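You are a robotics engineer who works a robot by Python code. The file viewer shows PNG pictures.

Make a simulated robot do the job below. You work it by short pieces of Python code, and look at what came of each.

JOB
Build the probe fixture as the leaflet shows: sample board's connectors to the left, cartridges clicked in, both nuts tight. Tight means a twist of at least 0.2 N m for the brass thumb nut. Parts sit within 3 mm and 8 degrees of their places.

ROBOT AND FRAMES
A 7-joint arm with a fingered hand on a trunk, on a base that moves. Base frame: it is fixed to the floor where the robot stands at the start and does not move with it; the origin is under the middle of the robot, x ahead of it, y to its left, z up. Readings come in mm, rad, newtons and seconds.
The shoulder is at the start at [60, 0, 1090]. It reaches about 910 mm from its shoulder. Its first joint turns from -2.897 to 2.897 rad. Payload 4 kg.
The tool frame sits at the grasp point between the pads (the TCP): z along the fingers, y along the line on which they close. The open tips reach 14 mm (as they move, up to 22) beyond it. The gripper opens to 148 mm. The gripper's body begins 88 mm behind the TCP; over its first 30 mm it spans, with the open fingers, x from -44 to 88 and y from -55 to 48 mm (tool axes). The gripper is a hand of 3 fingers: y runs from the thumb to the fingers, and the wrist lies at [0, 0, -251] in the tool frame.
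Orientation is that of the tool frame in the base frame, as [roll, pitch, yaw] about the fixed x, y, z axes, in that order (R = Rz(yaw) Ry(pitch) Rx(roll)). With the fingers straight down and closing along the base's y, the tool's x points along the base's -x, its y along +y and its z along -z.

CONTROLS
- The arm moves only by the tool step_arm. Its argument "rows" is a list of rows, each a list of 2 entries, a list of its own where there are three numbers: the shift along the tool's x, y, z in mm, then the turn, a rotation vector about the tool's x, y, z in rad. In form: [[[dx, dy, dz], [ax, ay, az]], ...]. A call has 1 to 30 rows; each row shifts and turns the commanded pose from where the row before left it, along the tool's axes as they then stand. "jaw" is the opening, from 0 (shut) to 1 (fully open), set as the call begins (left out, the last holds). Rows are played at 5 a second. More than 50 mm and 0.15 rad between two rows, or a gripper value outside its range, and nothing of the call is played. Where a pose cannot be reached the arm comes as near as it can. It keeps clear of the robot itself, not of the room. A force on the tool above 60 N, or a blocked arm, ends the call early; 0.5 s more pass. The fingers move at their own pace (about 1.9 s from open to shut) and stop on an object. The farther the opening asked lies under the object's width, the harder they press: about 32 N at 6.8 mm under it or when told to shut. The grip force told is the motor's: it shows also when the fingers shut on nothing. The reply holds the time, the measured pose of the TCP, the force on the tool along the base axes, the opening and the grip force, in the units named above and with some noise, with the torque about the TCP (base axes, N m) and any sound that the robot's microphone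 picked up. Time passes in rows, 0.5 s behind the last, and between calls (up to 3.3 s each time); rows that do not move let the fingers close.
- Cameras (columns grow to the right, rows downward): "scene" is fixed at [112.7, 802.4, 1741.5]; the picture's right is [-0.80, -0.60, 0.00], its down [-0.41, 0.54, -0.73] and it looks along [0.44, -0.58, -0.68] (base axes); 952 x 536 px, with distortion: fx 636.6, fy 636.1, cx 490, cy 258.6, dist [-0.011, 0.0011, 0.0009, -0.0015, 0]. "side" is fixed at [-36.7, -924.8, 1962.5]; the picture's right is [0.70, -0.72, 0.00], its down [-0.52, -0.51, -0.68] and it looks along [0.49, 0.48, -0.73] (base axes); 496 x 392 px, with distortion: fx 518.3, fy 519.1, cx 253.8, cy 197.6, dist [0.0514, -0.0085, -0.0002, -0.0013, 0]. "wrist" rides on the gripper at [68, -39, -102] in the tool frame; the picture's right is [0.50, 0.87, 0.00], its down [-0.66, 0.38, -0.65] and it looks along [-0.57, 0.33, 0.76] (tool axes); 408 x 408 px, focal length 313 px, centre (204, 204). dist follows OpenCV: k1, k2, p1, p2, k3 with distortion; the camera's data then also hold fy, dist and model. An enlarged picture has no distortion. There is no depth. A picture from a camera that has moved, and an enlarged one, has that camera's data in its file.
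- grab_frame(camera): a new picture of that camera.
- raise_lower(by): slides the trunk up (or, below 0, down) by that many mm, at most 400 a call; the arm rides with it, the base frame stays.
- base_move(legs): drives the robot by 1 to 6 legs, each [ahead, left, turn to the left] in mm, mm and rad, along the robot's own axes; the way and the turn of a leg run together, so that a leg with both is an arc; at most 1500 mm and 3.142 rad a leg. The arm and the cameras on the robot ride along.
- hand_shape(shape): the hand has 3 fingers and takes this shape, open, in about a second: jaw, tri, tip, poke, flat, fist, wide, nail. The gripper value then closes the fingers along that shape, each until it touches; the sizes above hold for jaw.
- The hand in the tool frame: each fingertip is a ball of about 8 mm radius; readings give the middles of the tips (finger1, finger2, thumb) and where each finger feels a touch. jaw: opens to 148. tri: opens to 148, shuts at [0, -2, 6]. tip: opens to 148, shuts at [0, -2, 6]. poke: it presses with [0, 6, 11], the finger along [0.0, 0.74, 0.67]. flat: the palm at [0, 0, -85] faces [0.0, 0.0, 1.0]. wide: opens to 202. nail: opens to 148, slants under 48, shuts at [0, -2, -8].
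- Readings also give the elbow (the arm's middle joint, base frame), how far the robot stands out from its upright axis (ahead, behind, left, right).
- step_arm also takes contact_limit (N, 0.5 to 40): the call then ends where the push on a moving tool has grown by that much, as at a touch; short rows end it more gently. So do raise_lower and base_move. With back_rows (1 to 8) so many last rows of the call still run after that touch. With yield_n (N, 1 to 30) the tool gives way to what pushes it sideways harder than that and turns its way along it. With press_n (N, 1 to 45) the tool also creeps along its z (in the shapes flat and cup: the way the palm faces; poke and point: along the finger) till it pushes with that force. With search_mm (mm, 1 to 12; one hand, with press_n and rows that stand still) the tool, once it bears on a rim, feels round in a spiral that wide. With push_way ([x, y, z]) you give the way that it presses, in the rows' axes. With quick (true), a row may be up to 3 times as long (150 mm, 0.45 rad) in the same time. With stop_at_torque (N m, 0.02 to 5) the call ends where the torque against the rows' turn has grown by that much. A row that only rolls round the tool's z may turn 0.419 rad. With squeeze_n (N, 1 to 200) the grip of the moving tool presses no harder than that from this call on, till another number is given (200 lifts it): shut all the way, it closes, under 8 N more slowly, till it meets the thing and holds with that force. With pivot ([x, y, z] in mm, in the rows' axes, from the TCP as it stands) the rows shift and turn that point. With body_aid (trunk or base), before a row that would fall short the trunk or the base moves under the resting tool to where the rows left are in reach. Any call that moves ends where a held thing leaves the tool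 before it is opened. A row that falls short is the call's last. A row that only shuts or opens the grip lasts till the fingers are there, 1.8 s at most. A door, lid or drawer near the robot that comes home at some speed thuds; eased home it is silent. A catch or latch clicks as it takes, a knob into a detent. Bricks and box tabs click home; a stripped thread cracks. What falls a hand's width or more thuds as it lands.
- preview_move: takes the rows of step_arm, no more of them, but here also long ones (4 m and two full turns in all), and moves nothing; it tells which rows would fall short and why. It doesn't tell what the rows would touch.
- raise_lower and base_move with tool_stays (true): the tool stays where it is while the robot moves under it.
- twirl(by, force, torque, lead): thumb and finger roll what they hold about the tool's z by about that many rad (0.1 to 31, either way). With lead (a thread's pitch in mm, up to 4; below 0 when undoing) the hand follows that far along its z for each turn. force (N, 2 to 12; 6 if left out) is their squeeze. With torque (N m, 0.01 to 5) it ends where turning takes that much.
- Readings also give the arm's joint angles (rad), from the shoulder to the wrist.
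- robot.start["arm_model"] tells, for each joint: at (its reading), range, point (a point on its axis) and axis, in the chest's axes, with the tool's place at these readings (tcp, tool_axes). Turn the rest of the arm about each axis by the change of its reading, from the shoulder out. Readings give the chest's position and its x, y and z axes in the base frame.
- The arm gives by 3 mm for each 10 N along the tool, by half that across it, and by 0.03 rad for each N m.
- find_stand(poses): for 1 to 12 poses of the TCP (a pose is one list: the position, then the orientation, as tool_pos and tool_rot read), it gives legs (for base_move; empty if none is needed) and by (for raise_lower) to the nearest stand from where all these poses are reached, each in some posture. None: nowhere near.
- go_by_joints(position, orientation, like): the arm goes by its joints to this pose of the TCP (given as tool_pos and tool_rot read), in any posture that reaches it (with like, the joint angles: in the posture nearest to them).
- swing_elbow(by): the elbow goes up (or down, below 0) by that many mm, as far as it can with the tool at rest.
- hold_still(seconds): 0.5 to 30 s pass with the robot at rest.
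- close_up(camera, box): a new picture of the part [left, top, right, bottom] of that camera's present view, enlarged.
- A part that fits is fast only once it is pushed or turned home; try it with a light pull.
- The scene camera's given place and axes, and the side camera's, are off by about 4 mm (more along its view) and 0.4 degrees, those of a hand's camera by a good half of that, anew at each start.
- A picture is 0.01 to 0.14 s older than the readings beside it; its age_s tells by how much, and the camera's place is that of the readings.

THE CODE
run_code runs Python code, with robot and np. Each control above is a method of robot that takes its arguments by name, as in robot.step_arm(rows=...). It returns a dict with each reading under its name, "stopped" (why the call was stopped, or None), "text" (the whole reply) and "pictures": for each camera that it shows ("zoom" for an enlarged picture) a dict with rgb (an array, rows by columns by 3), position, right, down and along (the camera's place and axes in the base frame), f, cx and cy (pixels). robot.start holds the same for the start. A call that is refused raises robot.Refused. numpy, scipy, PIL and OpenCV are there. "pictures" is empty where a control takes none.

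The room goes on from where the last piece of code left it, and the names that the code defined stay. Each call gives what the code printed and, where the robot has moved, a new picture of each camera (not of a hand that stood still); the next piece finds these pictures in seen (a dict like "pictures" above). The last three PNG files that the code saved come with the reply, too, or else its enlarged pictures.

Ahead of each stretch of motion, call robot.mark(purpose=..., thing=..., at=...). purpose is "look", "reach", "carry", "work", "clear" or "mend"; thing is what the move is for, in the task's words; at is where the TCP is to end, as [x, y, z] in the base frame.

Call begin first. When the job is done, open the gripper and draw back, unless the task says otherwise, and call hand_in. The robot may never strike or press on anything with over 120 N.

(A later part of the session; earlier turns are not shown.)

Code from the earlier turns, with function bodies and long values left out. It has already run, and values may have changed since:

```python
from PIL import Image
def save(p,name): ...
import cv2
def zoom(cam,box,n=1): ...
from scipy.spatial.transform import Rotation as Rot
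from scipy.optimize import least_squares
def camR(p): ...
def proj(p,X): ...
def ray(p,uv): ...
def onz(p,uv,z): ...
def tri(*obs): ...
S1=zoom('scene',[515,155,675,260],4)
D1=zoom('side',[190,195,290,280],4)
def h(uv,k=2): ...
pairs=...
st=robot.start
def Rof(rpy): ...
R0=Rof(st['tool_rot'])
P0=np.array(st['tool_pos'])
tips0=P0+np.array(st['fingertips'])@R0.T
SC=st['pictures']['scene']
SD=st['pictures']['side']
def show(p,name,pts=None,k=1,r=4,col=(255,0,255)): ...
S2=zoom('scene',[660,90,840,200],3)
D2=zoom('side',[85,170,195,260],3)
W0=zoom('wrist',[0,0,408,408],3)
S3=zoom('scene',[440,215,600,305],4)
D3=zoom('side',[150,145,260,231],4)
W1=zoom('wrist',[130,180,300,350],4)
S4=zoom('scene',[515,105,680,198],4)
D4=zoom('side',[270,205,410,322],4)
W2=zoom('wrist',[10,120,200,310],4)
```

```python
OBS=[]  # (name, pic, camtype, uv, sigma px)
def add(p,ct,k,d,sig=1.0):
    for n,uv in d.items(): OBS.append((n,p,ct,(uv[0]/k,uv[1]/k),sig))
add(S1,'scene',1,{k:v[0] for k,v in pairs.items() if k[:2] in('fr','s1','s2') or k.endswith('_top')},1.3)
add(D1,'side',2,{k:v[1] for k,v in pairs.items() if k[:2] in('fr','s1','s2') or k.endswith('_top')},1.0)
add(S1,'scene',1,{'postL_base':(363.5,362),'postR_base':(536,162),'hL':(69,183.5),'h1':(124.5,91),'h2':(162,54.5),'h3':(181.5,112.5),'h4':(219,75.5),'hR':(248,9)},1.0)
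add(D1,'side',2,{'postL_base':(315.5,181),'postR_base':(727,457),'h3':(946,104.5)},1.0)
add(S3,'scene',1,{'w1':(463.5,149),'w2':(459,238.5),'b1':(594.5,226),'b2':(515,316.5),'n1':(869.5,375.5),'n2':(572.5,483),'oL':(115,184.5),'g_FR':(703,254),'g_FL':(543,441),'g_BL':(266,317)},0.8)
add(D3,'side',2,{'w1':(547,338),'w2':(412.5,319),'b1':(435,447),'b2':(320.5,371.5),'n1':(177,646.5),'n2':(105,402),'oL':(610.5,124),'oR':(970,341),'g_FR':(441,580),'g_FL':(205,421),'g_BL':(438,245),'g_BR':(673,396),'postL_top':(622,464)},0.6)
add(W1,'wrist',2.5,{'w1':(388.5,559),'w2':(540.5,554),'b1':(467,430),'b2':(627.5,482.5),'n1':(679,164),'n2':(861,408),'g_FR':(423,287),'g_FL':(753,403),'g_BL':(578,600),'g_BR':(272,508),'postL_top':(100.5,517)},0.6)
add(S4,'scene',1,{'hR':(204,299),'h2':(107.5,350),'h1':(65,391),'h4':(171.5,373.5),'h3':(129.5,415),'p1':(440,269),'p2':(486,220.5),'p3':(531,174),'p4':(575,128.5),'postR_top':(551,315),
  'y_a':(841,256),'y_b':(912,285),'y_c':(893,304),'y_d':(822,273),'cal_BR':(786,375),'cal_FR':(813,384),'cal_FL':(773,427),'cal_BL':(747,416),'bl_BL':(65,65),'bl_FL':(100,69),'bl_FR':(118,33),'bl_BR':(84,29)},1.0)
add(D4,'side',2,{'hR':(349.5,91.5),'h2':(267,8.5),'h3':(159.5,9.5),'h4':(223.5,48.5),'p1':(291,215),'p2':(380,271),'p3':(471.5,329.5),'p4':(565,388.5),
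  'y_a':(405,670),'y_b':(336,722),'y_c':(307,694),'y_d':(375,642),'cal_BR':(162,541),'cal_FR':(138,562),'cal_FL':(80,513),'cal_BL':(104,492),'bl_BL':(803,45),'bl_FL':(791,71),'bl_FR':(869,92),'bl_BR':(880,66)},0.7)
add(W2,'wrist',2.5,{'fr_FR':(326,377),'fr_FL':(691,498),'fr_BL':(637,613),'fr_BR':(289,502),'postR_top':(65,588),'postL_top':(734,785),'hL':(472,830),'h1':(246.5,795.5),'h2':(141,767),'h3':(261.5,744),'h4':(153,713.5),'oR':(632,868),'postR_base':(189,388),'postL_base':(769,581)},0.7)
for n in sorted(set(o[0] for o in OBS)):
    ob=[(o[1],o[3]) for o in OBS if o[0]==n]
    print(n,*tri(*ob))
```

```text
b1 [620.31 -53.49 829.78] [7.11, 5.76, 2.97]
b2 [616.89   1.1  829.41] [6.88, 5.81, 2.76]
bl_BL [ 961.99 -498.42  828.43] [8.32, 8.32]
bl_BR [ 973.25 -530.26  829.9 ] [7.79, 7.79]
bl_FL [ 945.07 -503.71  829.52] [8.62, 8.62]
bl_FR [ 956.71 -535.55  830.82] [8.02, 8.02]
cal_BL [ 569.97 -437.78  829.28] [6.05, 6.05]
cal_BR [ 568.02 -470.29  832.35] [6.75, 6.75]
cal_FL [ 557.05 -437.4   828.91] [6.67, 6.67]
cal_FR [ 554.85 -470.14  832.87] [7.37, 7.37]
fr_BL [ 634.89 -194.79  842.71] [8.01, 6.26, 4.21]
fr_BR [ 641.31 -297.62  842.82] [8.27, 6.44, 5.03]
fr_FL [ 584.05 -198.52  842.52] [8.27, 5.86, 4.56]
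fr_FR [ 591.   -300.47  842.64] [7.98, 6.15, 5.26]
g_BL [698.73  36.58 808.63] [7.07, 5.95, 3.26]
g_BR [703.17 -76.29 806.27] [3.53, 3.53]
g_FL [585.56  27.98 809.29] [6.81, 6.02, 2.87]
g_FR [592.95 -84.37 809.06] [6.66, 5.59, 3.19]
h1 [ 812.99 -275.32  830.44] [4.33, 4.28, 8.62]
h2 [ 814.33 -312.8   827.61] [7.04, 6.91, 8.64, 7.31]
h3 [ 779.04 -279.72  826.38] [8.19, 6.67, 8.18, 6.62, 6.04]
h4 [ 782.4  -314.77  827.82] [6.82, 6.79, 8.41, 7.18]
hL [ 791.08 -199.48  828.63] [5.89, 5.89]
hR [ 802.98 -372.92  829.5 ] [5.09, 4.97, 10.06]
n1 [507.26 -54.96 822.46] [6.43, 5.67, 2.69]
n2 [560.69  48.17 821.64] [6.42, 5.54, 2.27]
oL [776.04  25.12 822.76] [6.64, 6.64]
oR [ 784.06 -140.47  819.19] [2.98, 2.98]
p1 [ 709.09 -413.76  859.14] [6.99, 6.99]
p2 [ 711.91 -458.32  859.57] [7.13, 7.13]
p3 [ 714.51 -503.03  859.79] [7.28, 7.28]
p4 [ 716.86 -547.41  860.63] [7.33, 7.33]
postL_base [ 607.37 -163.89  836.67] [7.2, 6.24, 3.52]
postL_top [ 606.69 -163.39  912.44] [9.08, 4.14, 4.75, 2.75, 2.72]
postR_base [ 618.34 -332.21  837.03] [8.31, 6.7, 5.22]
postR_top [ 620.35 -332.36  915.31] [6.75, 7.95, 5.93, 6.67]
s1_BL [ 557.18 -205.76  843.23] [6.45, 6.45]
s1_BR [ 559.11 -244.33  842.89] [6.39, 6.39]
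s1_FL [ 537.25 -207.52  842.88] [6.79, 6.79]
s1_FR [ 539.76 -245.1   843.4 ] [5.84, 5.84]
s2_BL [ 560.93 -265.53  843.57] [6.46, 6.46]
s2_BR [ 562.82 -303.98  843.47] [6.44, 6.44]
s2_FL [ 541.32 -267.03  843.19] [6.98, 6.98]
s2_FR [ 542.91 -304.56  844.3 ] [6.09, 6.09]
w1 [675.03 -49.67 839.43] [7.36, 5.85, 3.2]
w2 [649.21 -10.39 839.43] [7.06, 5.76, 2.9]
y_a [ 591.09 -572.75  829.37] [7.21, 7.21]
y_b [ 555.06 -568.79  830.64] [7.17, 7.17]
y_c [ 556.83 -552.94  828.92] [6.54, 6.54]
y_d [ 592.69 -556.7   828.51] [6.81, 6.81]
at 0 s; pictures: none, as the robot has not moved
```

```python
def corr(p,d):
    # d: translation (camera axes), rotation (camera axes)
    q=dict(p); Rc=camR(p)
    U,_,Vt=np.linalg.svd(Rc); Rc=U@Vt
    q['position']=np.array(p['position'],float)+d[:3]@Rc
    Rn=Rot.from_rotvec(d[3:6]).as_matrix()@Rc
    q['right'],q['down'],q['along']=Rn
    return q
KNOWN=[] # (pic, ct, uv, X, sigma mm)
for uv,X in zip([(602,464),(212,324),(524,240)],tips0): KNOWN.append((S2,'scene',uv,X,2.0))
for uv,X in zip([(163,545),(618,243),(703,655)],tips0): KNOWN.append((D2,'side',h(uv),X,2.0))
LEVEL=[['fr_BL','fr_BR','fr_FL','fr_FR'],['postL_top','postR_top'],['n1','n2'],['w1','w2'],['b1','b2'],['p1','p2','p3','p4'],['g_FR','g_FL','g_BL','g_BR'],['hL','hR','h1','h2','h3','h4'],['oL','oR'],
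 ['y_a','y_b','y_c','y_d','bl_BL','bl_BR','bl_FL','bl_FR'],['s1_BL','s1_BR','s1_FL','s1_FR','s2_BL','s2_BR','s2_FL','s2_FR'],['postL_base','postR_base']]
VERT=[('postL_top','postL_base'),('postR_top','postR_base')]
FIX=[] # (name, axis, value, sigma)
CAL={'scene':np.zeros(6),'side':np.zeros(6),'wrist':np.zeros(6)}
LM={}
def BA(verbose=True):
    names=sorted(set(o[0] for o in OBS)); idx={n:i for i,n in enumerate(names)}
    X0=np.array([LM[n] if n in LM else tri(*[(o[1],o[3]) for o in OBS if o[0]==n])[0] for n in names])
    wk=sorted(set(tuple(np.round(o[1]['position'],1)) for o in OBS if o[2]=='wrist')); wi={k:i for i,k in enumerate(wk)}
    pics={}
    for o in OBS: pics.setdefault(id(o[1]),(o[1],o[2],[]))[2].append(o)
    sc=np.array([1,1,1,1e-3,1e-3,1e-3])
    def unpack(x):
        c={'scene':x[0:6]*sc,'side':x[6:12]*sc,'wrist':x[12:18]*sc}
        w=x[18:18+6*len(wk)].reshape(-1,6)*sc
        return c,w,x[18+6*len(wk):].reshape(-1,3)
    def res(x,det=False):
        c,w,X=unpack(x); r=[];lab=[]
        for p,ct,obs in pics.values():
            d=c[ct]+(w[wi[tuple(np.round(p['position'],1))]] if ct=='wrist' else 0)
            q=corr(p,d); uv=proj(q,X[[idx[o[0]] for o in obs]])
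            e=(uv-np.array([o[3] for o in obs]))/np.array([o[4] for o in obs])[:,None]
            r+=list(e.ravel()); lab+=[(o[0],ct) for o in obs for _ in (0,1)]
        for p,ct,uv,Xk,s in KNOWN:
            q=corr(p,c[ct]); dist=np.linalg.norm(Xk-q['position'])
            r+=list((proj(q,Xk)[0]-uv)*dist/q['f']/s); lab+=[('known',ct)]*2
        for g in LEVEL:
            z=X[[idx[n] for n in g],2]; r+=list((z-z.mean())/0.2); lab+=[(n,'lev') for n in g]
        for a,b in VERT: r+=list((X[idx[a]]-X[idx[b]])[:2]/0.2); lab+=[(a,'vert')]*2
        for n,ax,v,s in FIX: r.append((X[idx[n],ax]-v)/s); lab.append((n,'fix'))
        n0=len(r)
        for k,(st_,sr) in {'scene':(4,0.007),'side':(4,0.007),'wrist':(2,0.0035)}.items():
            r+=list(c[k]/np.array([st_,st_,st_*1.5,sr,sr,sr]))
        r+=list((w/np.array([.4,.4,.4,.001,.001,.001])).ravel())
        if det: return np.array(r),lab
        return np.array(r)
    x0=np.concatenate([CAL['scene']/sc,CAL['side']/sc,CAL['wrist']/sc,np.zeros(6*len(wk)),X0.ravel()])
    s=least_squares(res,x0,loss='soft_l1',f_scale=2.0)
    c,w,X=unpack(s.x); CAL.update(c); LM.update({n:X[i] for n,i in idx.items()})
    r,lab=res(s.x,True)
    if verbose:
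        print('rms',np.sqrt(np.mean(r**2)),[(l,round(v,1)) for l,v in zip(lab,r) if abs(v)>2.2])
        for k in c: print(k,c[k]/sc)
        cov=np.linalg.inv(s.jac.T@s.jac); i=18+6*len(wk)+3*idx['fr_FL']; print('sd',np.sqrt(np.diag(cov)[i:i+3]))
BA()
for n in LM: print(n,LM[n])
```

```text
rms 0.47759399246452583 []
scene [ 0.65 -2.44  2.84  9.68  0.53 -1.79]
side [ 2.68 -0.83  2.01 -1.4  -0.64 -1.04]
wrist [-1.83 -1.24  0.65 -2.49  2.89 -0.11]
sd [1.49 1.48 1.57]
b1 [624.14 -51.77 821.95]
b2 [620.66   3.1  821.9 ]
bl_BL [ 965.88 -496.39  817.66]
bl_BR [ 977.62 -528.77  817.77]
bl_FL [ 949.48 -502.01  817.78]
bl_FR [ 961.49 -534.32  817.86]
cal_BL [ 572.63 -434.45  818.71]
cal_BR [ 570.9  -467.07  821.56]
cal_FL [ 559.84 -434.01  818.43]
cal_FR [ 557.85 -466.86  822.15]
fr_BL [ 638.69 -194.03  834.58]
fr_BR [ 644.87 -297.49  834.59]
fr_FL [ 587.51 -197.56  834.54]
fr_FR [ 594.21 -300.16  834.55]
g_BL [702.8   38.37 801.13]
g_BR [709.84 -75.95 801.17]
g_FL [589.39  30.23 801.29]
g_FR [596.5  -82.67 801.09]
h1 [ 814.58 -276.76  817.75]
h2 [ 816.88 -312.55  817.75]
h3 [ 782.72 -278.72  817.78]
h4 [ 784.98 -314.55  817.79]
hL [ 793.82 -201.1   817.76]
hR [ 804.5  -370.3   817.78]
n1 [510.59 -52.71 814.31]
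n2 [564.17  50.66 814.25]
oL [779.1   28.39 815.66]
oR [ 789.81 -141.34  815.68]
p1 [ 712.26 -410.94  848.92]
p2 [ 715.2  -455.66  848.92]
p3 [ 717.85 -500.48  848.9 ]
p4 [ 720.43 -545.17  848.95]
postL_base [ 611.2  -162.82  828.58]
postL_top [ 611.25 -162.82  906.3 ]
postR_base [ 622.   -332.11  828.63]
postR_top [ 622.07 -332.04  906.26]
s1_BL [ 559.78 -201.97  834.74]
s1_BR [ 561.57 -240.51  834.68]
s1_FL [ 539.75 -203.61  834.72]
s1_FR [ 542.27 -241.28  834.73]
s2_BL [ 563.55 -261.8   834.73]
s2_BR [ 565.36 -300.28  834.69]
s2_FL [ 543.82 -263.17  834.7 ]
s2_FR [ 545.61 -300.88  834.76]
w1 [678.99 -48.21 831.91]
w2 [653.12  -8.63 831.93]
y_a [ 594.2  -569.97  817.71]
y_b [ 558.34 -566.16  817.87]
y_c [ 559.65 -549.88  817.69]
y_d [ 595.55 -553.69  817.63]
at 0 s; pictures: none, as the robot has not moved
```

```python
def C(p,ct): return corr(p,CAL[ct])
def look(cam,X,half=40,n=3,base=None):
    # zoom picture around world point, corrected camera
    if base is None: base={'scene':SC,'side':SD}.get(cam) or robot.grab_frame(camera='wrist')['pictures']['wrist']
    q=C(base,cam); uv=proj(q,X)[0]; d=np.linalg.norm(np.array(X)-q['position'])
    H,W=base['rgb'].shape[:2]
    hh=max(half*q['f']/d,H/12); hw=hh*W/H
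    u=min(max(uv[0],hw),W-hw); v=min(max(uv[1],hh),H-hh)
    p=zoom(cam,[u-hw,v-hh,u+hw,v+hh],n); raw=p
    q=C(p,cam); q['raw']=raw; q['ct']=cam
    return q
def ortho(q,cen,half=30,res=0.15,yaw=0,grid=5,hy=None):
    # picture up = +x (turned by yaw), left = +y
    hy=hy or half
    n=int(2*half/res); m=int(2*hy/res); a=(np.arange(n)+.5)*res-half; b=(np.arange(m)+.5)*res-hy
    U,V=np.meshgrid(b,a); ex=np.array([np.cos(yaw),np.sin(yaw),0]); ey=np.array([-np.sin(yaw),np.cos(yaw),0])
    X=np.array(cen)+(-V.ravel()[:,None])*ex+(-U.ravel()[:,None])*ey
    uv=proj(q,X).astype('float32')-0.5
    im=cv2.remap(np.asarray(q['rgb']),uv[:,0].reshape(n,m),uv[:,1].reshape(n,m),cv2.INTER_CUBIC)
    if grid:
        ov=im.copy()
        for g in np.arange(-200,201,grid):
            col=(255,0,255) if g==0 else (255,255,255)
            k=int(round((g+half)/res)); cv2.line(ov,(0,k),(m,k),col,1)
            k=int(round((g+hy)/res)); cv2.line(ov,(k,0),(k,n),col,1)
        im=cv2.addWeighted(im,.75,ov,.25,0)
    return im
def tile(ims,cols,name):
    H=max(i.shape[0] for i in ims);W=max(i.shape[1] for i in ims)
    rows=(len(ims)+cols-1)//cols; o=np.zeros((rows*(H+4),cols*(W+4),3),'uint8')
    for k,i in enumerate(ims): o[k//cols*(H+4):k//cols*(H+4)+i.shape[0],k%cols*(W+4):k%cols*(W+4)+i.shape[1]]=i
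    Image.fromarray(o).save(name)
S4c=C(S4,'scene'); D4c=C(D4,'side')
prog=tri((S4c,(589,396)),(D4c,h((139,360))))[0]; cal=tri((S4c,(780,400)),(D4c,h((121,527))))[0]; grn=tri((S4c,(656,358)),(D4c,h((216,442))))[0]
print(prog,cal,grn)
yel=np.mean([LM[k] for k in ['y_a','y_b','y_c','y_d']],0); blu=np.mean([LM[k] for k in ['bl_BL','bl_BR','bl_FL','bl_FR']],0)
red=onz(C(SC,'scene'),(188,453),817.8); print(yel,blu,red)
LK={}
ims=[]
for nme,X in dict(prog=prog,cal=cal,grn=grn,yel=yel,blu=blu,red=red).items():
    LK[nme]=[look(c,X,n=4) for c in('scene','side')]
for c in (0,1):
    for nme,X in dict(prog=prog,cal=cal,grn=grn).items(): ims.append(ortho(LK[nme][c],X,25,0.125))
tile(ims,3,'a.png'); ims=[]
for c in (0,1):
    for nme,X in dict(yel=yel,blu=blu,red=red).items(): ims.append(ortho(LK[nme][c],X,25,0.125))
tile(ims,3,'b.png')
```

```text
[ 630.35 -402.48  821.63] [ 565.28 -450.74  820.31] [ 623.35 -449.93  817.72]
[ 576.93 -559.93  817.72] [ 963.62 -515.37  817.77] [815.29 671.95 817.8 ]
at 0 s; pictures: a.png, b.png
```

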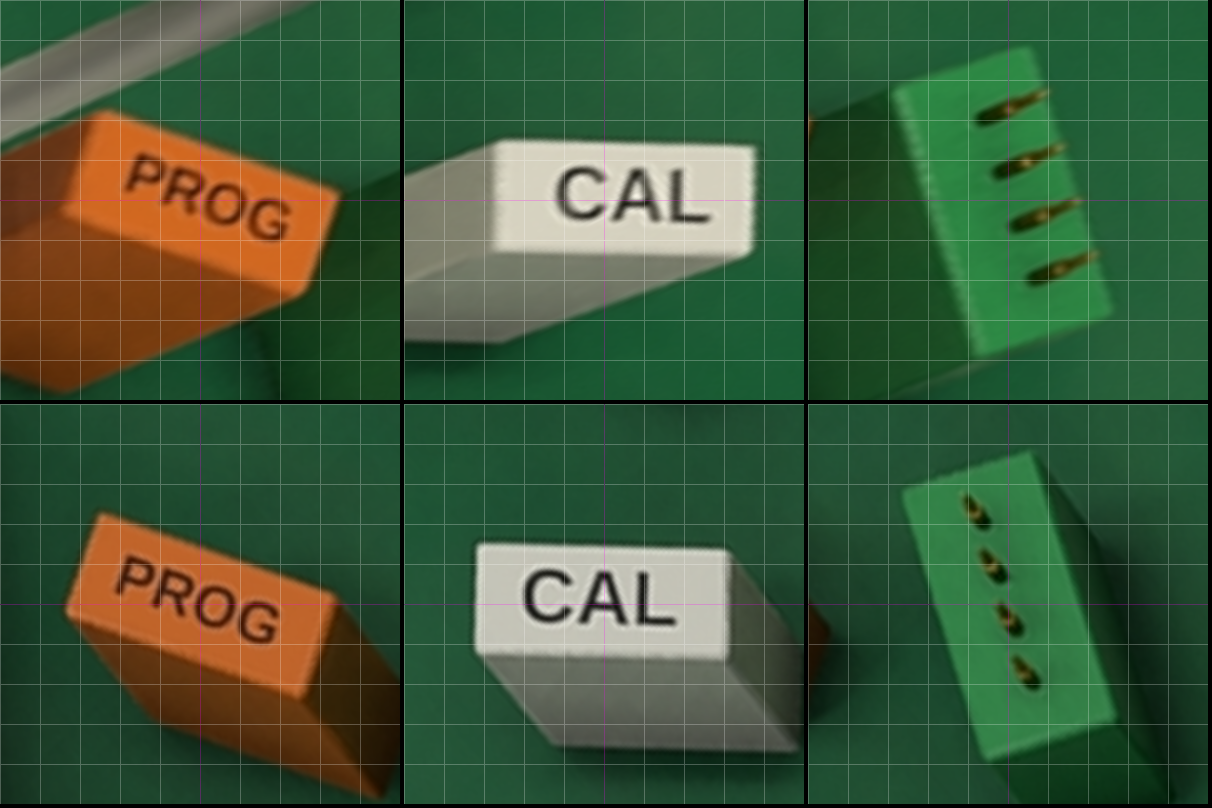

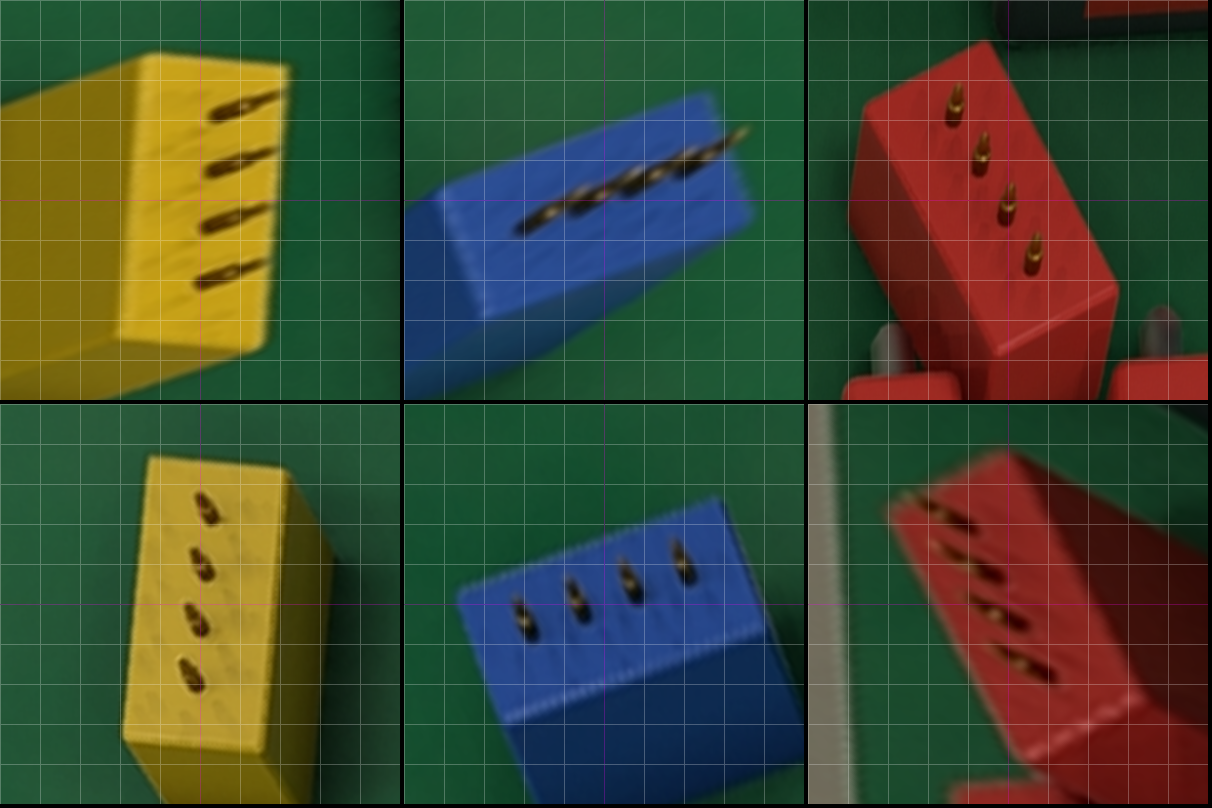

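```python
def o2w(cen,uv,half,res,yaw=0,hy=None):
    hy=hy or half
    ex=np.array([np.cos(yaw),np.sin(yaw),0]); ey=np.array([-np.sin(yaw),np.cos(yaw),0])
    return np.array(cen)-(uv[1]*res-half)*ex-(uv[0]*res-hy)*ey
def addo(q,cen,half,res,off,d,sig=0.7,yaw=0,hy=None):
    for n,uv in d.items():
        X=o2w(cen,(uv[0]-off[0],uv[1]-off[1]),half,res,yaw,hy)
        OBS.append((n,q['raw'],q['ct'],tuple(proj(q,X)[0]),sig))
OBS=[o for o in OBS if not o[0].startswith(('cal_','y_','bl_'))]
LEVEL=[g for g in LEVEL if 'y_a' not in g]
cs={'prog':(prog,0,[(101,108),(341,192),(305,296),(63,212)],[(101,512),(339,595),(302,700),(65,614)]),
'cal':(cal,404,[(498,139),(756,146),(753,256),(495,250)],[(477,542),(731,549),(728,660),(475,653)]),
'grn':(grn,808,[(893,88),(1031,45),(1114,314),(978,358)],[(902,491),(1032,450),(1117,719),(986,762)]),
'yel':(yel,0,[(144,52),(291,65),(264,350),(117,337)],[(149,456),(290,469),(263,752),(122,739)]),
'blu':(blu,404,[(438,188),(711,89),(756,222),(485,319)],[(456,590),(720,496),(768,630),(503,723)]),
'red':(red,808,[(865,105),(988,40),(1119,287),(998,353)],[(884,513),(1008,448),(1143,698),(1020,761)])}
for n,(cen,ox,a,b) in cs.items():
    addo(LK[n][0],cen,25,.125,(ox,0),{f'{n}{i}':u for i,u in enumerate(a)})
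    addo(LK[n][1],cen,25,.125,(ox,404),{f'{n}{i}':u for i,u in enumerate(b)})
LEVEL+= [[f'{n}{i}' for n in('grn','yel','blu','red') for i in range(4)],[f'{n}{i}' for n in('prog','cal') for i in range(4)]]
BA()
def rect(n):
    P=np.array([LM[f'{n}{i}'] for i in range(4)]); c=P.mean(0)
    a=((P[1]-P[0])+(P[2]-P[3]))/2; b=((P[3]-P[0])+(P[2]-P[1]))/2
    if np.linalg.norm(a)<np.linalg.norm(b): a,b=b,a
    return c,np.linalg.norm(a),np.linalg.norm(b),np.degrees(np.arctan2(a[1],a[0]))
for n in cs: print(n,*rect(n))
for n in ['postL_top','postR_top','postL_base','fr_FL','n1','n2','w1','w2','b1','b2','p1','p4','hL','hR','oL','oR','g_FL']: print(n,LM[n])
fy=np.arctan2(*(LM['postR_top']-LM['postL_top'])[:2]*[1,-1]); print(np.degrees(fy))
FC=(LM['postR_top']+LM['postL_top'])/2; FC[2]=LM['fr_FL'][2]
LK['fix']=[look(c,FC+[-20,0,0],70,n=4) for c in('scene','side')]
tile([ortho(q,FC+[-20,0,0],55,0.14,fy,hy=70) for q in LK['fix']]+[ortho(C(W2,'wrist'),FC+[-20,0,0],55,0.14,fy,hy=70)],2,'a.png')
```

```text
rms 0.37561320854490404 []
scene [ 1.88 -1.57  3.24  8.3   1.71 -3.01]
side [ 1.82  0.5   0.51 -2.83 -1.59 -0.35]
wrist [-1.79 -1.08  0.34 -1.38  3.66  0.01]
sd [1.41 1.42 1.46]
prog [ 630.82 -402.98  822.25] 31.665416829696863 13.757915989533897 -109.57818457925433
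cal [ 565.52 -451.51  822.27] 31.836171374056928 13.820662691760477 -91.67172134138777
grn [ 624.11 -450.2   817.88] 35.34006837965743 17.36049624771595 -162.6759507158186
yel [ 577.69 -560.99  817.9 ] 35.70241997215441 17.90887424452382 174.58855937029114
blu [ 964.75 -516.39  817.9 ] 35.32493365840073 17.561710131373204 -70.52718582417769
red [817.01 673.26 817.9 ] 35.10927490640368 17.323266324264456 -151.9188147427857
postL_top [ 611.82 -162.92  906.93]
postR_top [ 622.64 -332.24  906.87]
postL_base [ 611.78 -162.92  829.25]
fr_FL [ 588.12 -197.68  835.16]
n1 [511.19 -52.76 814.93]
n2 [564.78  50.57 814.92]
w1 [679.58 -48.35 832.77]
w2 [653.68  -8.76 832.79]
b1 [624.74 -51.88 822.72]
b2 [621.25   2.99 822.69]
p1 [ 712.96 -411.24  849.6 ]
p4 [ 721.15 -545.53  849.62]
hL [ 794.48 -201.33  818.69]
hR [ 805.23 -370.58  818.7 ]
oL [779.68  28.22 816.75]
oR [ 790.51 -141.55  816.76]
g_FL [590.    30.14 802.09]
3.6570610462599187
at 0 s; pictures: none, as the robot has not moved
```

View /workdir/runs/start0/a.png

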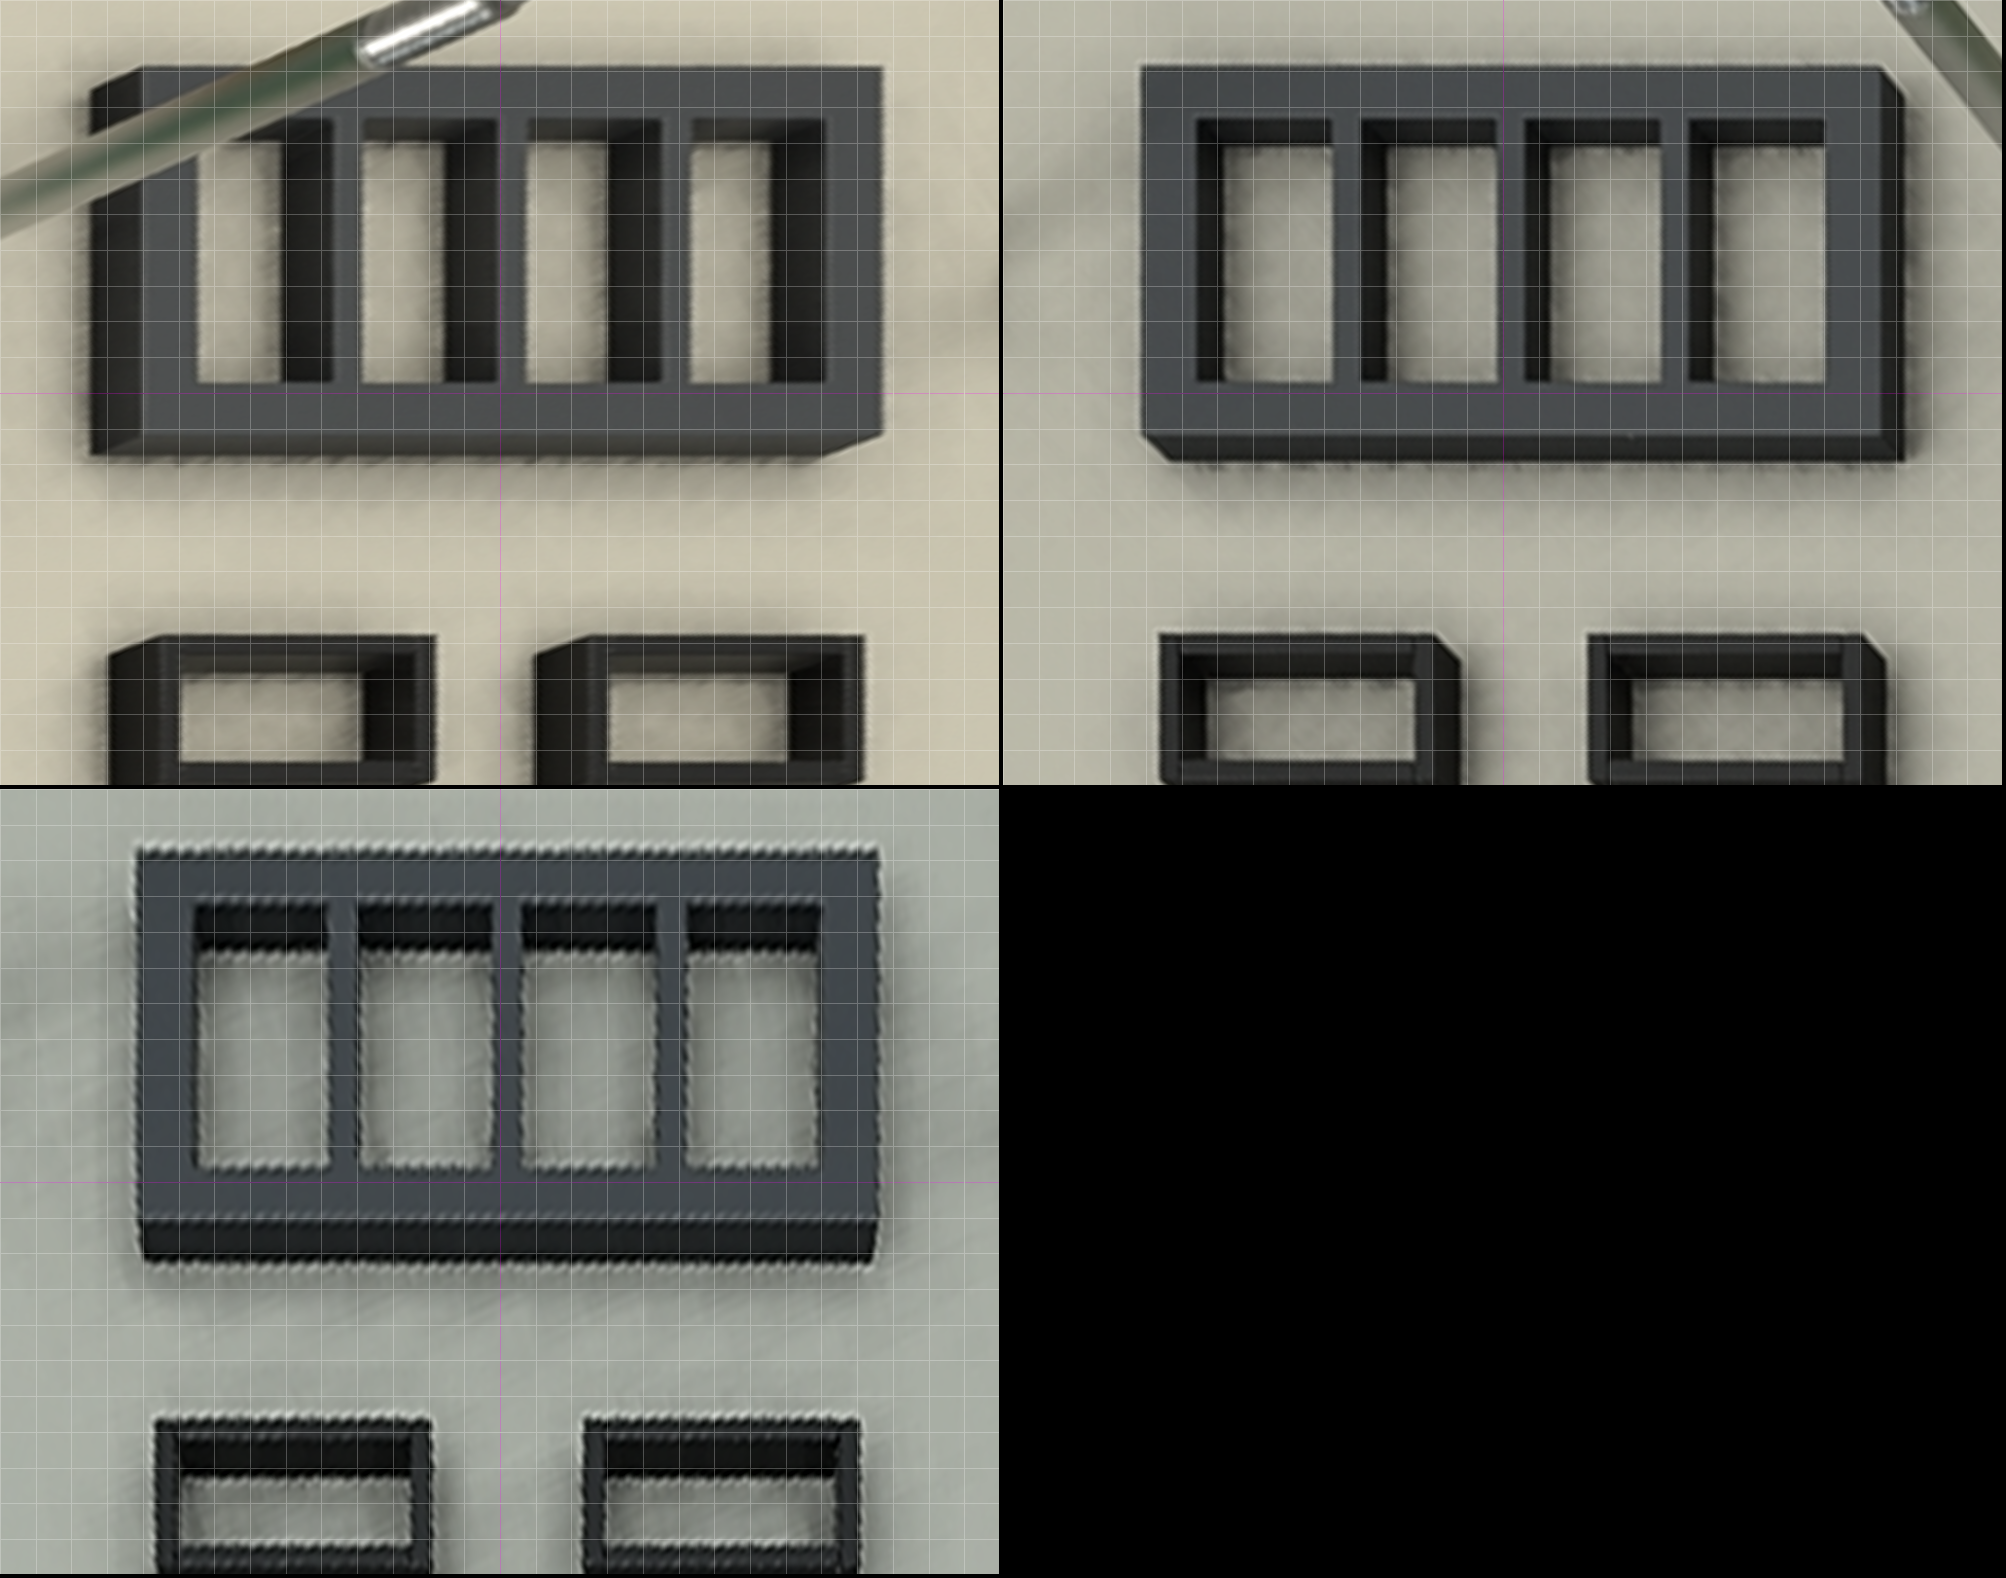

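```python
OC=(LM['oL']+LM['oR'])/2; BC=(LM['hL']+LM['hR'])/2
LK['op']=[look(c,OC,100,n=4) for c in('scene','side')]; LK['bp']=[look(c,BC,100,n=4) for c in('scene','side')]
tile([ortho(q,OC,45,0.2,fy,hy=120) for q in LK['op']],1,'a.png')
tile([ortho(q,BC,45,0.2,fy,hy=120) for q in LK['bp']],1,'b.png')
bd=tri((C(S4,'scene'),(384,152.5)),(C(D4,'side'),h((649,299)))); bd2=tri((C(S4,'scene'),(323,235)),(C(D4,'side'),h((484,217)))); print(bd,bd2)
BD=(bd[0]+bd2[0])/2+[14,0,0]
LK['bd']=[look(c,BD,40,n=4) for c in('scene','side')]
tile([ortho(q,BD,30,0.125,fy,hy=60) for q in LK['bd']],1,'c.png'); print(OC,BC,BD)
```

```text
(array([ 808.1 , -530.01,  812.35]), [0.04, 0.04]) (array([ 794.57, -453.68,  812.48]), [0.18, 0.18])
[785.1  -56.66 816.75] [ 799.86 -285.96  818.7 ] [ 815.34 -491.85  812.41]
at 0 s; pictures: a.png, b.png, c.png
```

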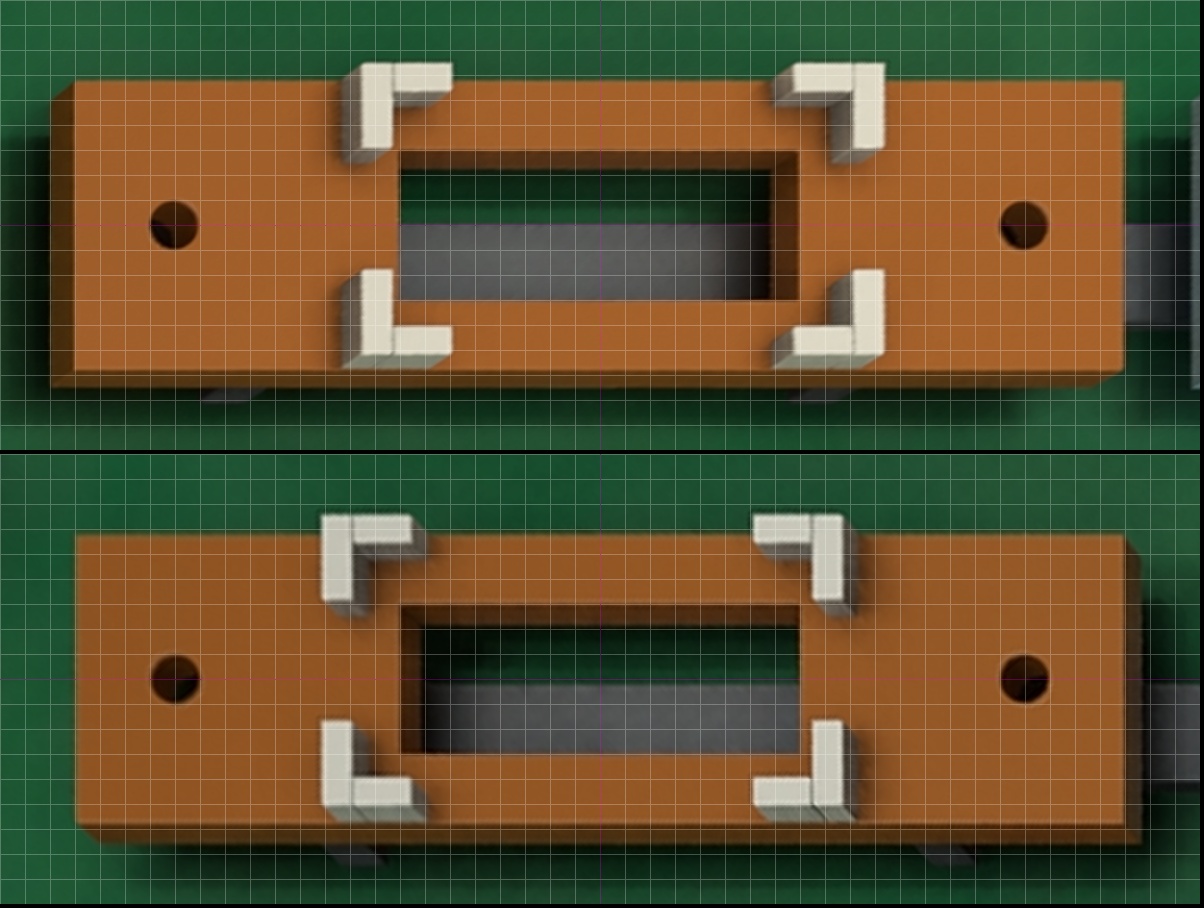

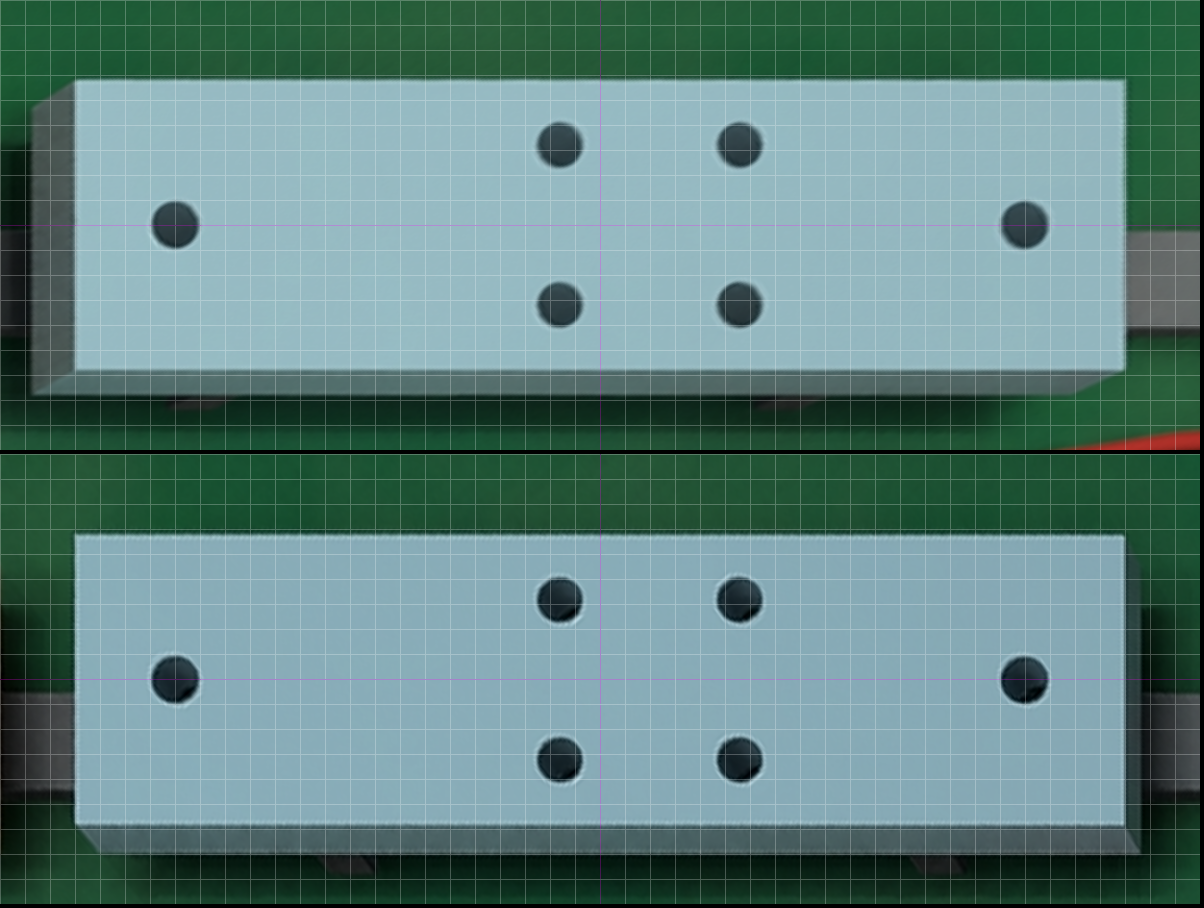

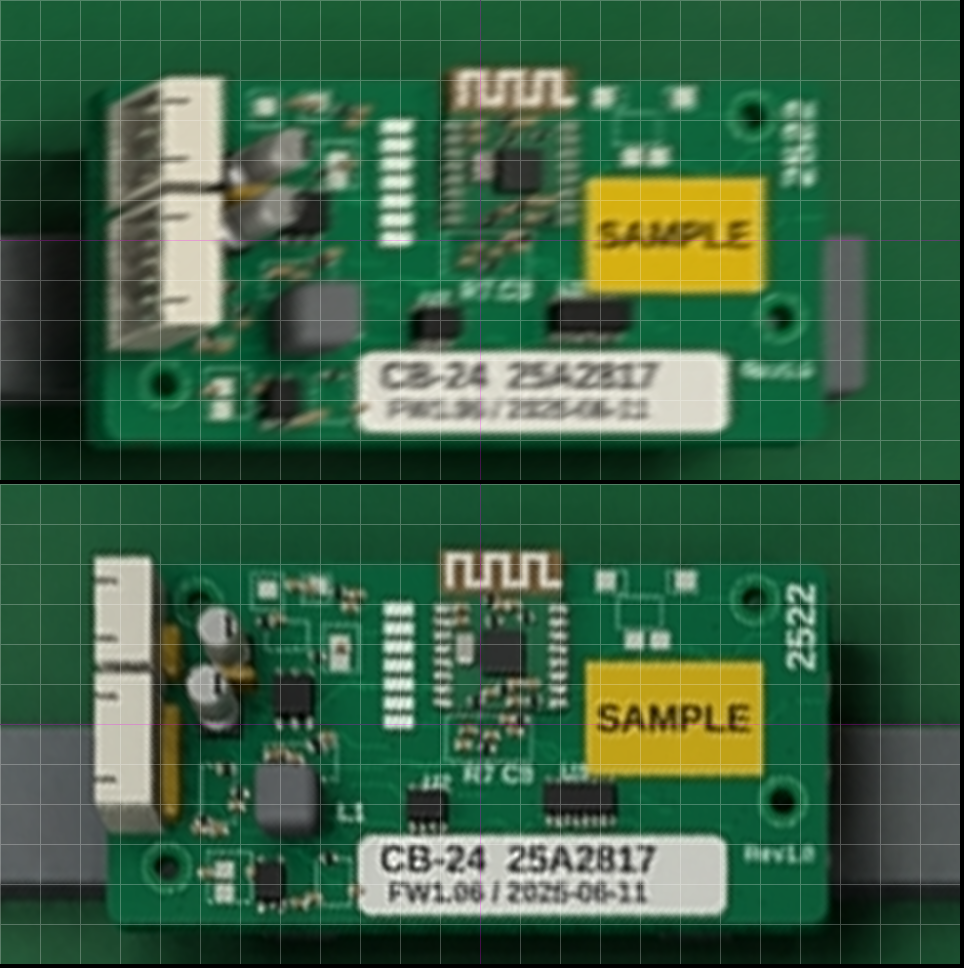

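```python
sc=C(SC,'scene'); sd=C(SD,'side'); w0=C(W0,'wrist')
print('table edge',[onz(sc,u,800.5) for u in [(432,528),(560,345),(690,172)]],[onz(sd,u,800.5) for u in [(200,245),(345,372)]])
print('leaflet bottom',onz(sc,(435,239),801),onz(sc,(530,149),801), 'top',tri((sc,(365,116)),(sd,(261,65))),tri((sc,(482,40)),(sd,(378,116))))
print('motor leaflet',onz(sc,(572,112),801),tri((sc,(530,9)),(sd,(455,156))))
print('soak box',tri((sc,(383,170)),(sd,(231,93))), 'sign',tri((sc,(309,68)),(sd,(214,-5))))
print('shelf edge (wrist)',[[onz(w0,h(u,2.5),z) for u in [(0,68),(900,480)]] for z in (200,300,400)])
print('shelf edge (side)',[[onz(C(D2,'side'),h(u),z) for u in [(90,275),(780,770)]] for z in (200,300,400)])
A=zoom('scene',[560,280,952,536],1); show(A,'a.png')
A=zoom('side',[0,180,260,392],1); show(A,'b.png',None,2)
def rp(p): return Rot.from_matrix(p).as_euler('xyz')
def Rdown(yaw): return Rot.from_euler('z',yaw).as_matrix()@np.diag([-1.,1,-1])
for nm,X in dict(prog=[631,-403,830],blu=[965,-516,820],red=[817,673,820],op=[785,-57,820]).items():
    print(nm,robot.find_stand(poses=[[X,list(rp(Rdown(0)))]])['text'])
print(robot.find_stand(poses=[[X,list(rp(Rdown(0)))] for X in [[631,-403,830],[965,-516,820],[785,-57,820],[565,50,820],[578,-561,820],[617,-248,950]]])['text'])
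```

```text
table edge [array([431.64, 523.66, 800.5 ]), array([465.67, 116.86, 800.5 ]), array([ 501.01, -547.34,  800.5 ])] [array([ 510.12, -185.12,  800.5 ]), array([ 497.54, -705.63,  800.5 ])]
leaflet bottom [848.71  29.67 801.  ] [ 880.68 -390.69  801.  ] top (array([ 998.6 ,   44.41, 1062.35]), [3.28, 3.28]) (array([1024.01, -373.77, 1069.02]), [2.48, 2.48])
motor leaflet [ 890.85 -617.17  801.  ] (array([1037.48, -604.37, 1062.98]), [2.01, 2.01])
soak box (array([912.12,  89.44, 985.64]), [9.26, 9.26]) sign (array([ 948.39,  193.11, 1247.42]), [2.02, 2.02])
shelf edge (wrist) [[array([ 712.97, -671.81,  200.  ]), array([625.93, 667.31, 200.  ])], [array([ 666.74, -631.51,  300.  ]), array([588.47, 572.63, 300.  ])], [array([ 620.51, -591.22,  400.  ]), array([551.01, 477.95, 400.  ])]]
shelf edge (side) [[array([616.37, 738.59, 200.  ]), array([663.61, 221.22, 200.  ])], [array([579.38, 644.1 , 300.  ]), array([623.93, 156.1 , 300.  ])], [array([542.38, 549.61, 400.  ]), array([584.25,  90.97, 400.  ])]]
Traceback (most recent call last):
  File "code14", line 14, in <module>
    print(nm,robot.find_stand(poses=[[X,list(rp(Rdown(0)))]])['text'])
             ~~~~~~~~~~~~~~~~^^^^^^^^^^^^^^^^^^^^^^^^^^^^^^^^
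Refused: a pose must be a list of 6 entries
at 0 s; pictures: a.png, b.png
```

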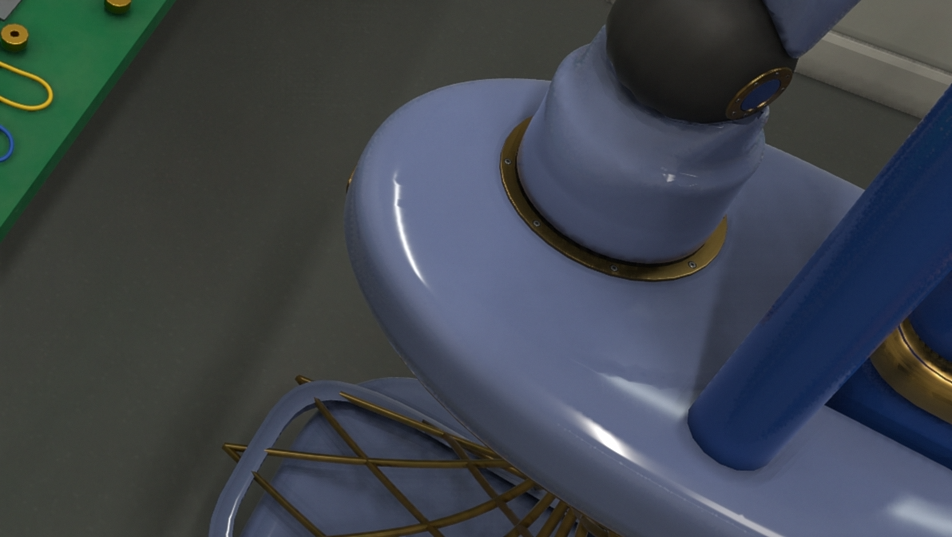

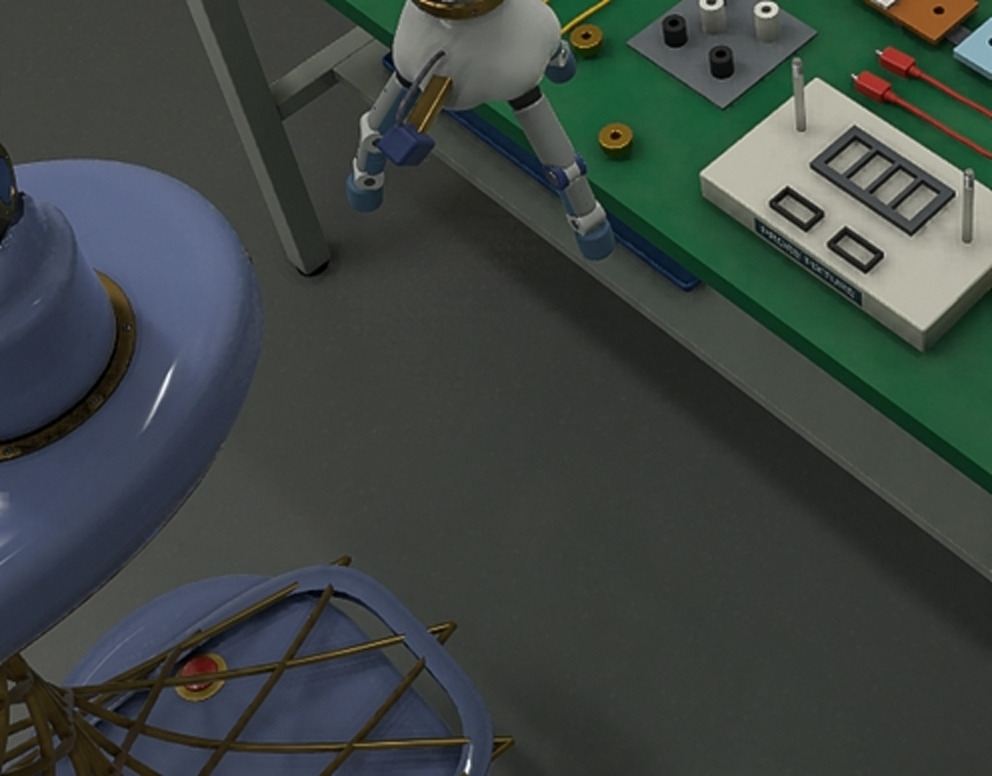

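```python
for z in (820,860,900): print(z,onz(sc,(696,368),z),onz(sd,(131,290),z),onz(sd,(108,372),z),onz(sc,(720,440),z))
def ps(X,R): return [float(v) for v in list(X)+list(rp(R))]
for nm,X in dict(prog=[631,-403,830],blu=[965,-516,820],red=[817,673,820],op=[785,-57,820]).items():
    print(nm,robot.find_stand(poses=[ps(X,Rdown(0))])['text'])
print(robot.find_stand(poses=[ps(X,Rdown(0)) for X in [[631,-403,830],[965,-516,820],[785,-57,820],[565,50,820],[578,-561,820],[617,-248,950]]])['text'])
AM=robot.start['arm_model']; q0=np.array(AM['at']); LIM=np.array(AM['range']); AP=np.array(AM['point']); AX=np.array(AM['axis']); AX/=np.linalg.norm(AX,axis=1)[:,None]
def fk(q):
    R=np.eye(3);t=np.zeros(3);pts=[]
    for i in range(7):
        pts.append(R@AP[i]+t)
        Ri=Rot.from_rotvec(AX[i]*(q[i]-q0[i])).as_matrix()
        t=t+R@(AP[i]-Ri@AP[i]); R=R@Ri
    return R@np.array(AM['tcp'])+t,R@np.array(AM['tool_axes']).T,np.array(pts)
def ik(X,R,base=(0,0,0),zc=1090,qi=None,w=0.02):
    Rb=Rot.from_euler('z',base[2]).as_matrix(); Xc=Rb.T@(np.array(X,float)-[base[0],base[1],zc]); Rc=Rb.T@R
    qi=q0 if qi is None else np.array(qi)
    def f(q):
        p,Rr,_=fk(q); return np.concatenate([(p-Xc)/10,Rot.from_matrix(Rr@Rc.T).as_rotvec()*20,w*(q-qi)])
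    s=least_squares(f,np.clip(qi,LIM[:,0]+1e-3,LIM[:,1]-1e-3),bounds=(LIM[:,0],LIM[:,1]))
    p,Rr,pts=fk(s.x); return s.x,np.linalg.norm(p-Xc),pts@Rb.T+[base[0],base[1],zc]
for X in [[631,-403,830],[965,-516,820],[785,-57,820],[565,50,820],[511,-53,820],[578,-561,820],[617,-248,950],[617,-248,840],[812,-490,820]]:
    q,e,pts=ik(X,Rdown(0),(200,-250,0)); print(X,q,round(e,1),pts[3])
```

```text
820 [236.07  30.03 820.  ] [ 279.94 -179.66  820.  ] [ 112.43 -320.68  820.  ] [145.44 141.55 820.  ]
860 [230.73  63.43 860.  ] [ 268.89 -205.81  860.  ] [ 107.25 -341.89  860.  ] [144.04 170.1  860.  ]
900 [225.39  96.83 900.  ] [ 257.84 -231.96  900.  ] [ 102.07 -363.1   900.  ] [142.64 198.65 900.  ]
prog legs: [[150.0, -75.0, 0.0]]
by: 0.0
blu legs: [[450.0, -450.0, 0.0]]
by: -300.0
red legs: [[375.0, 300.0, 0.0]]
by: 0.0
op legs: [[225.0, 0.0, 0.0]]
by: 0.0
legs: [[300.0, -375.0, 0.0]]
by: 0.0
[631, -403, 830] [-1.92 -0.96 -2.07  2.06 -1.15  0.9  -1.04] 0.0 [ 387.35 -507.43 1269.4 ]
[965, -516, 820] [-2.69 -1.47 -2.57  0.33 -0.6   1.18 -1.83] 36.8 [ 572.96 -378.97 1094.97]
[785, -57, 820] [-0.65  1.01 -0.5   1.36  0.54  0.91 -1.55] 0.0 [ 510.25  -81.18 1243.4 ]
[565, 50, 820] [-1.18  0.73 -0.5   1.96  0.6   0.6  -1.29] 0.0 [ 370.4   -27.13 1319.85]
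[511, -53, 820] [-1.06  0.53 -0.43  2.36  0.65  0.36 -1.51] 0.0 [ 371.27  -83.34 1363.03]
[578, -561, 820] [-1.61 -1.04 -2.11  1.89 -1.13  0.95 -1.5 ] 0.0 [ 303.98 -547.46 1245.7 ]
[617, -248, 950] [-0.79  0.33 -0.9   2.17  0.36  0.8  -1.9 ] 0.0 [ 370.93 -177.65 1401.74]
[617, -248, 840] [-2.24 -0.87 -2.03  2.23 -1.16  0.85 -0.58] 0.0 [ 451.52 -440.52 1294.22]
[812, -490, 820] [-2.28 -1.3  -2.13  1.09 -1.05  1.23 -1.5 ] 0.0 [ 499.38 -478.86 1160.35]
at 0 s; pictures: scene, wrist, side
```

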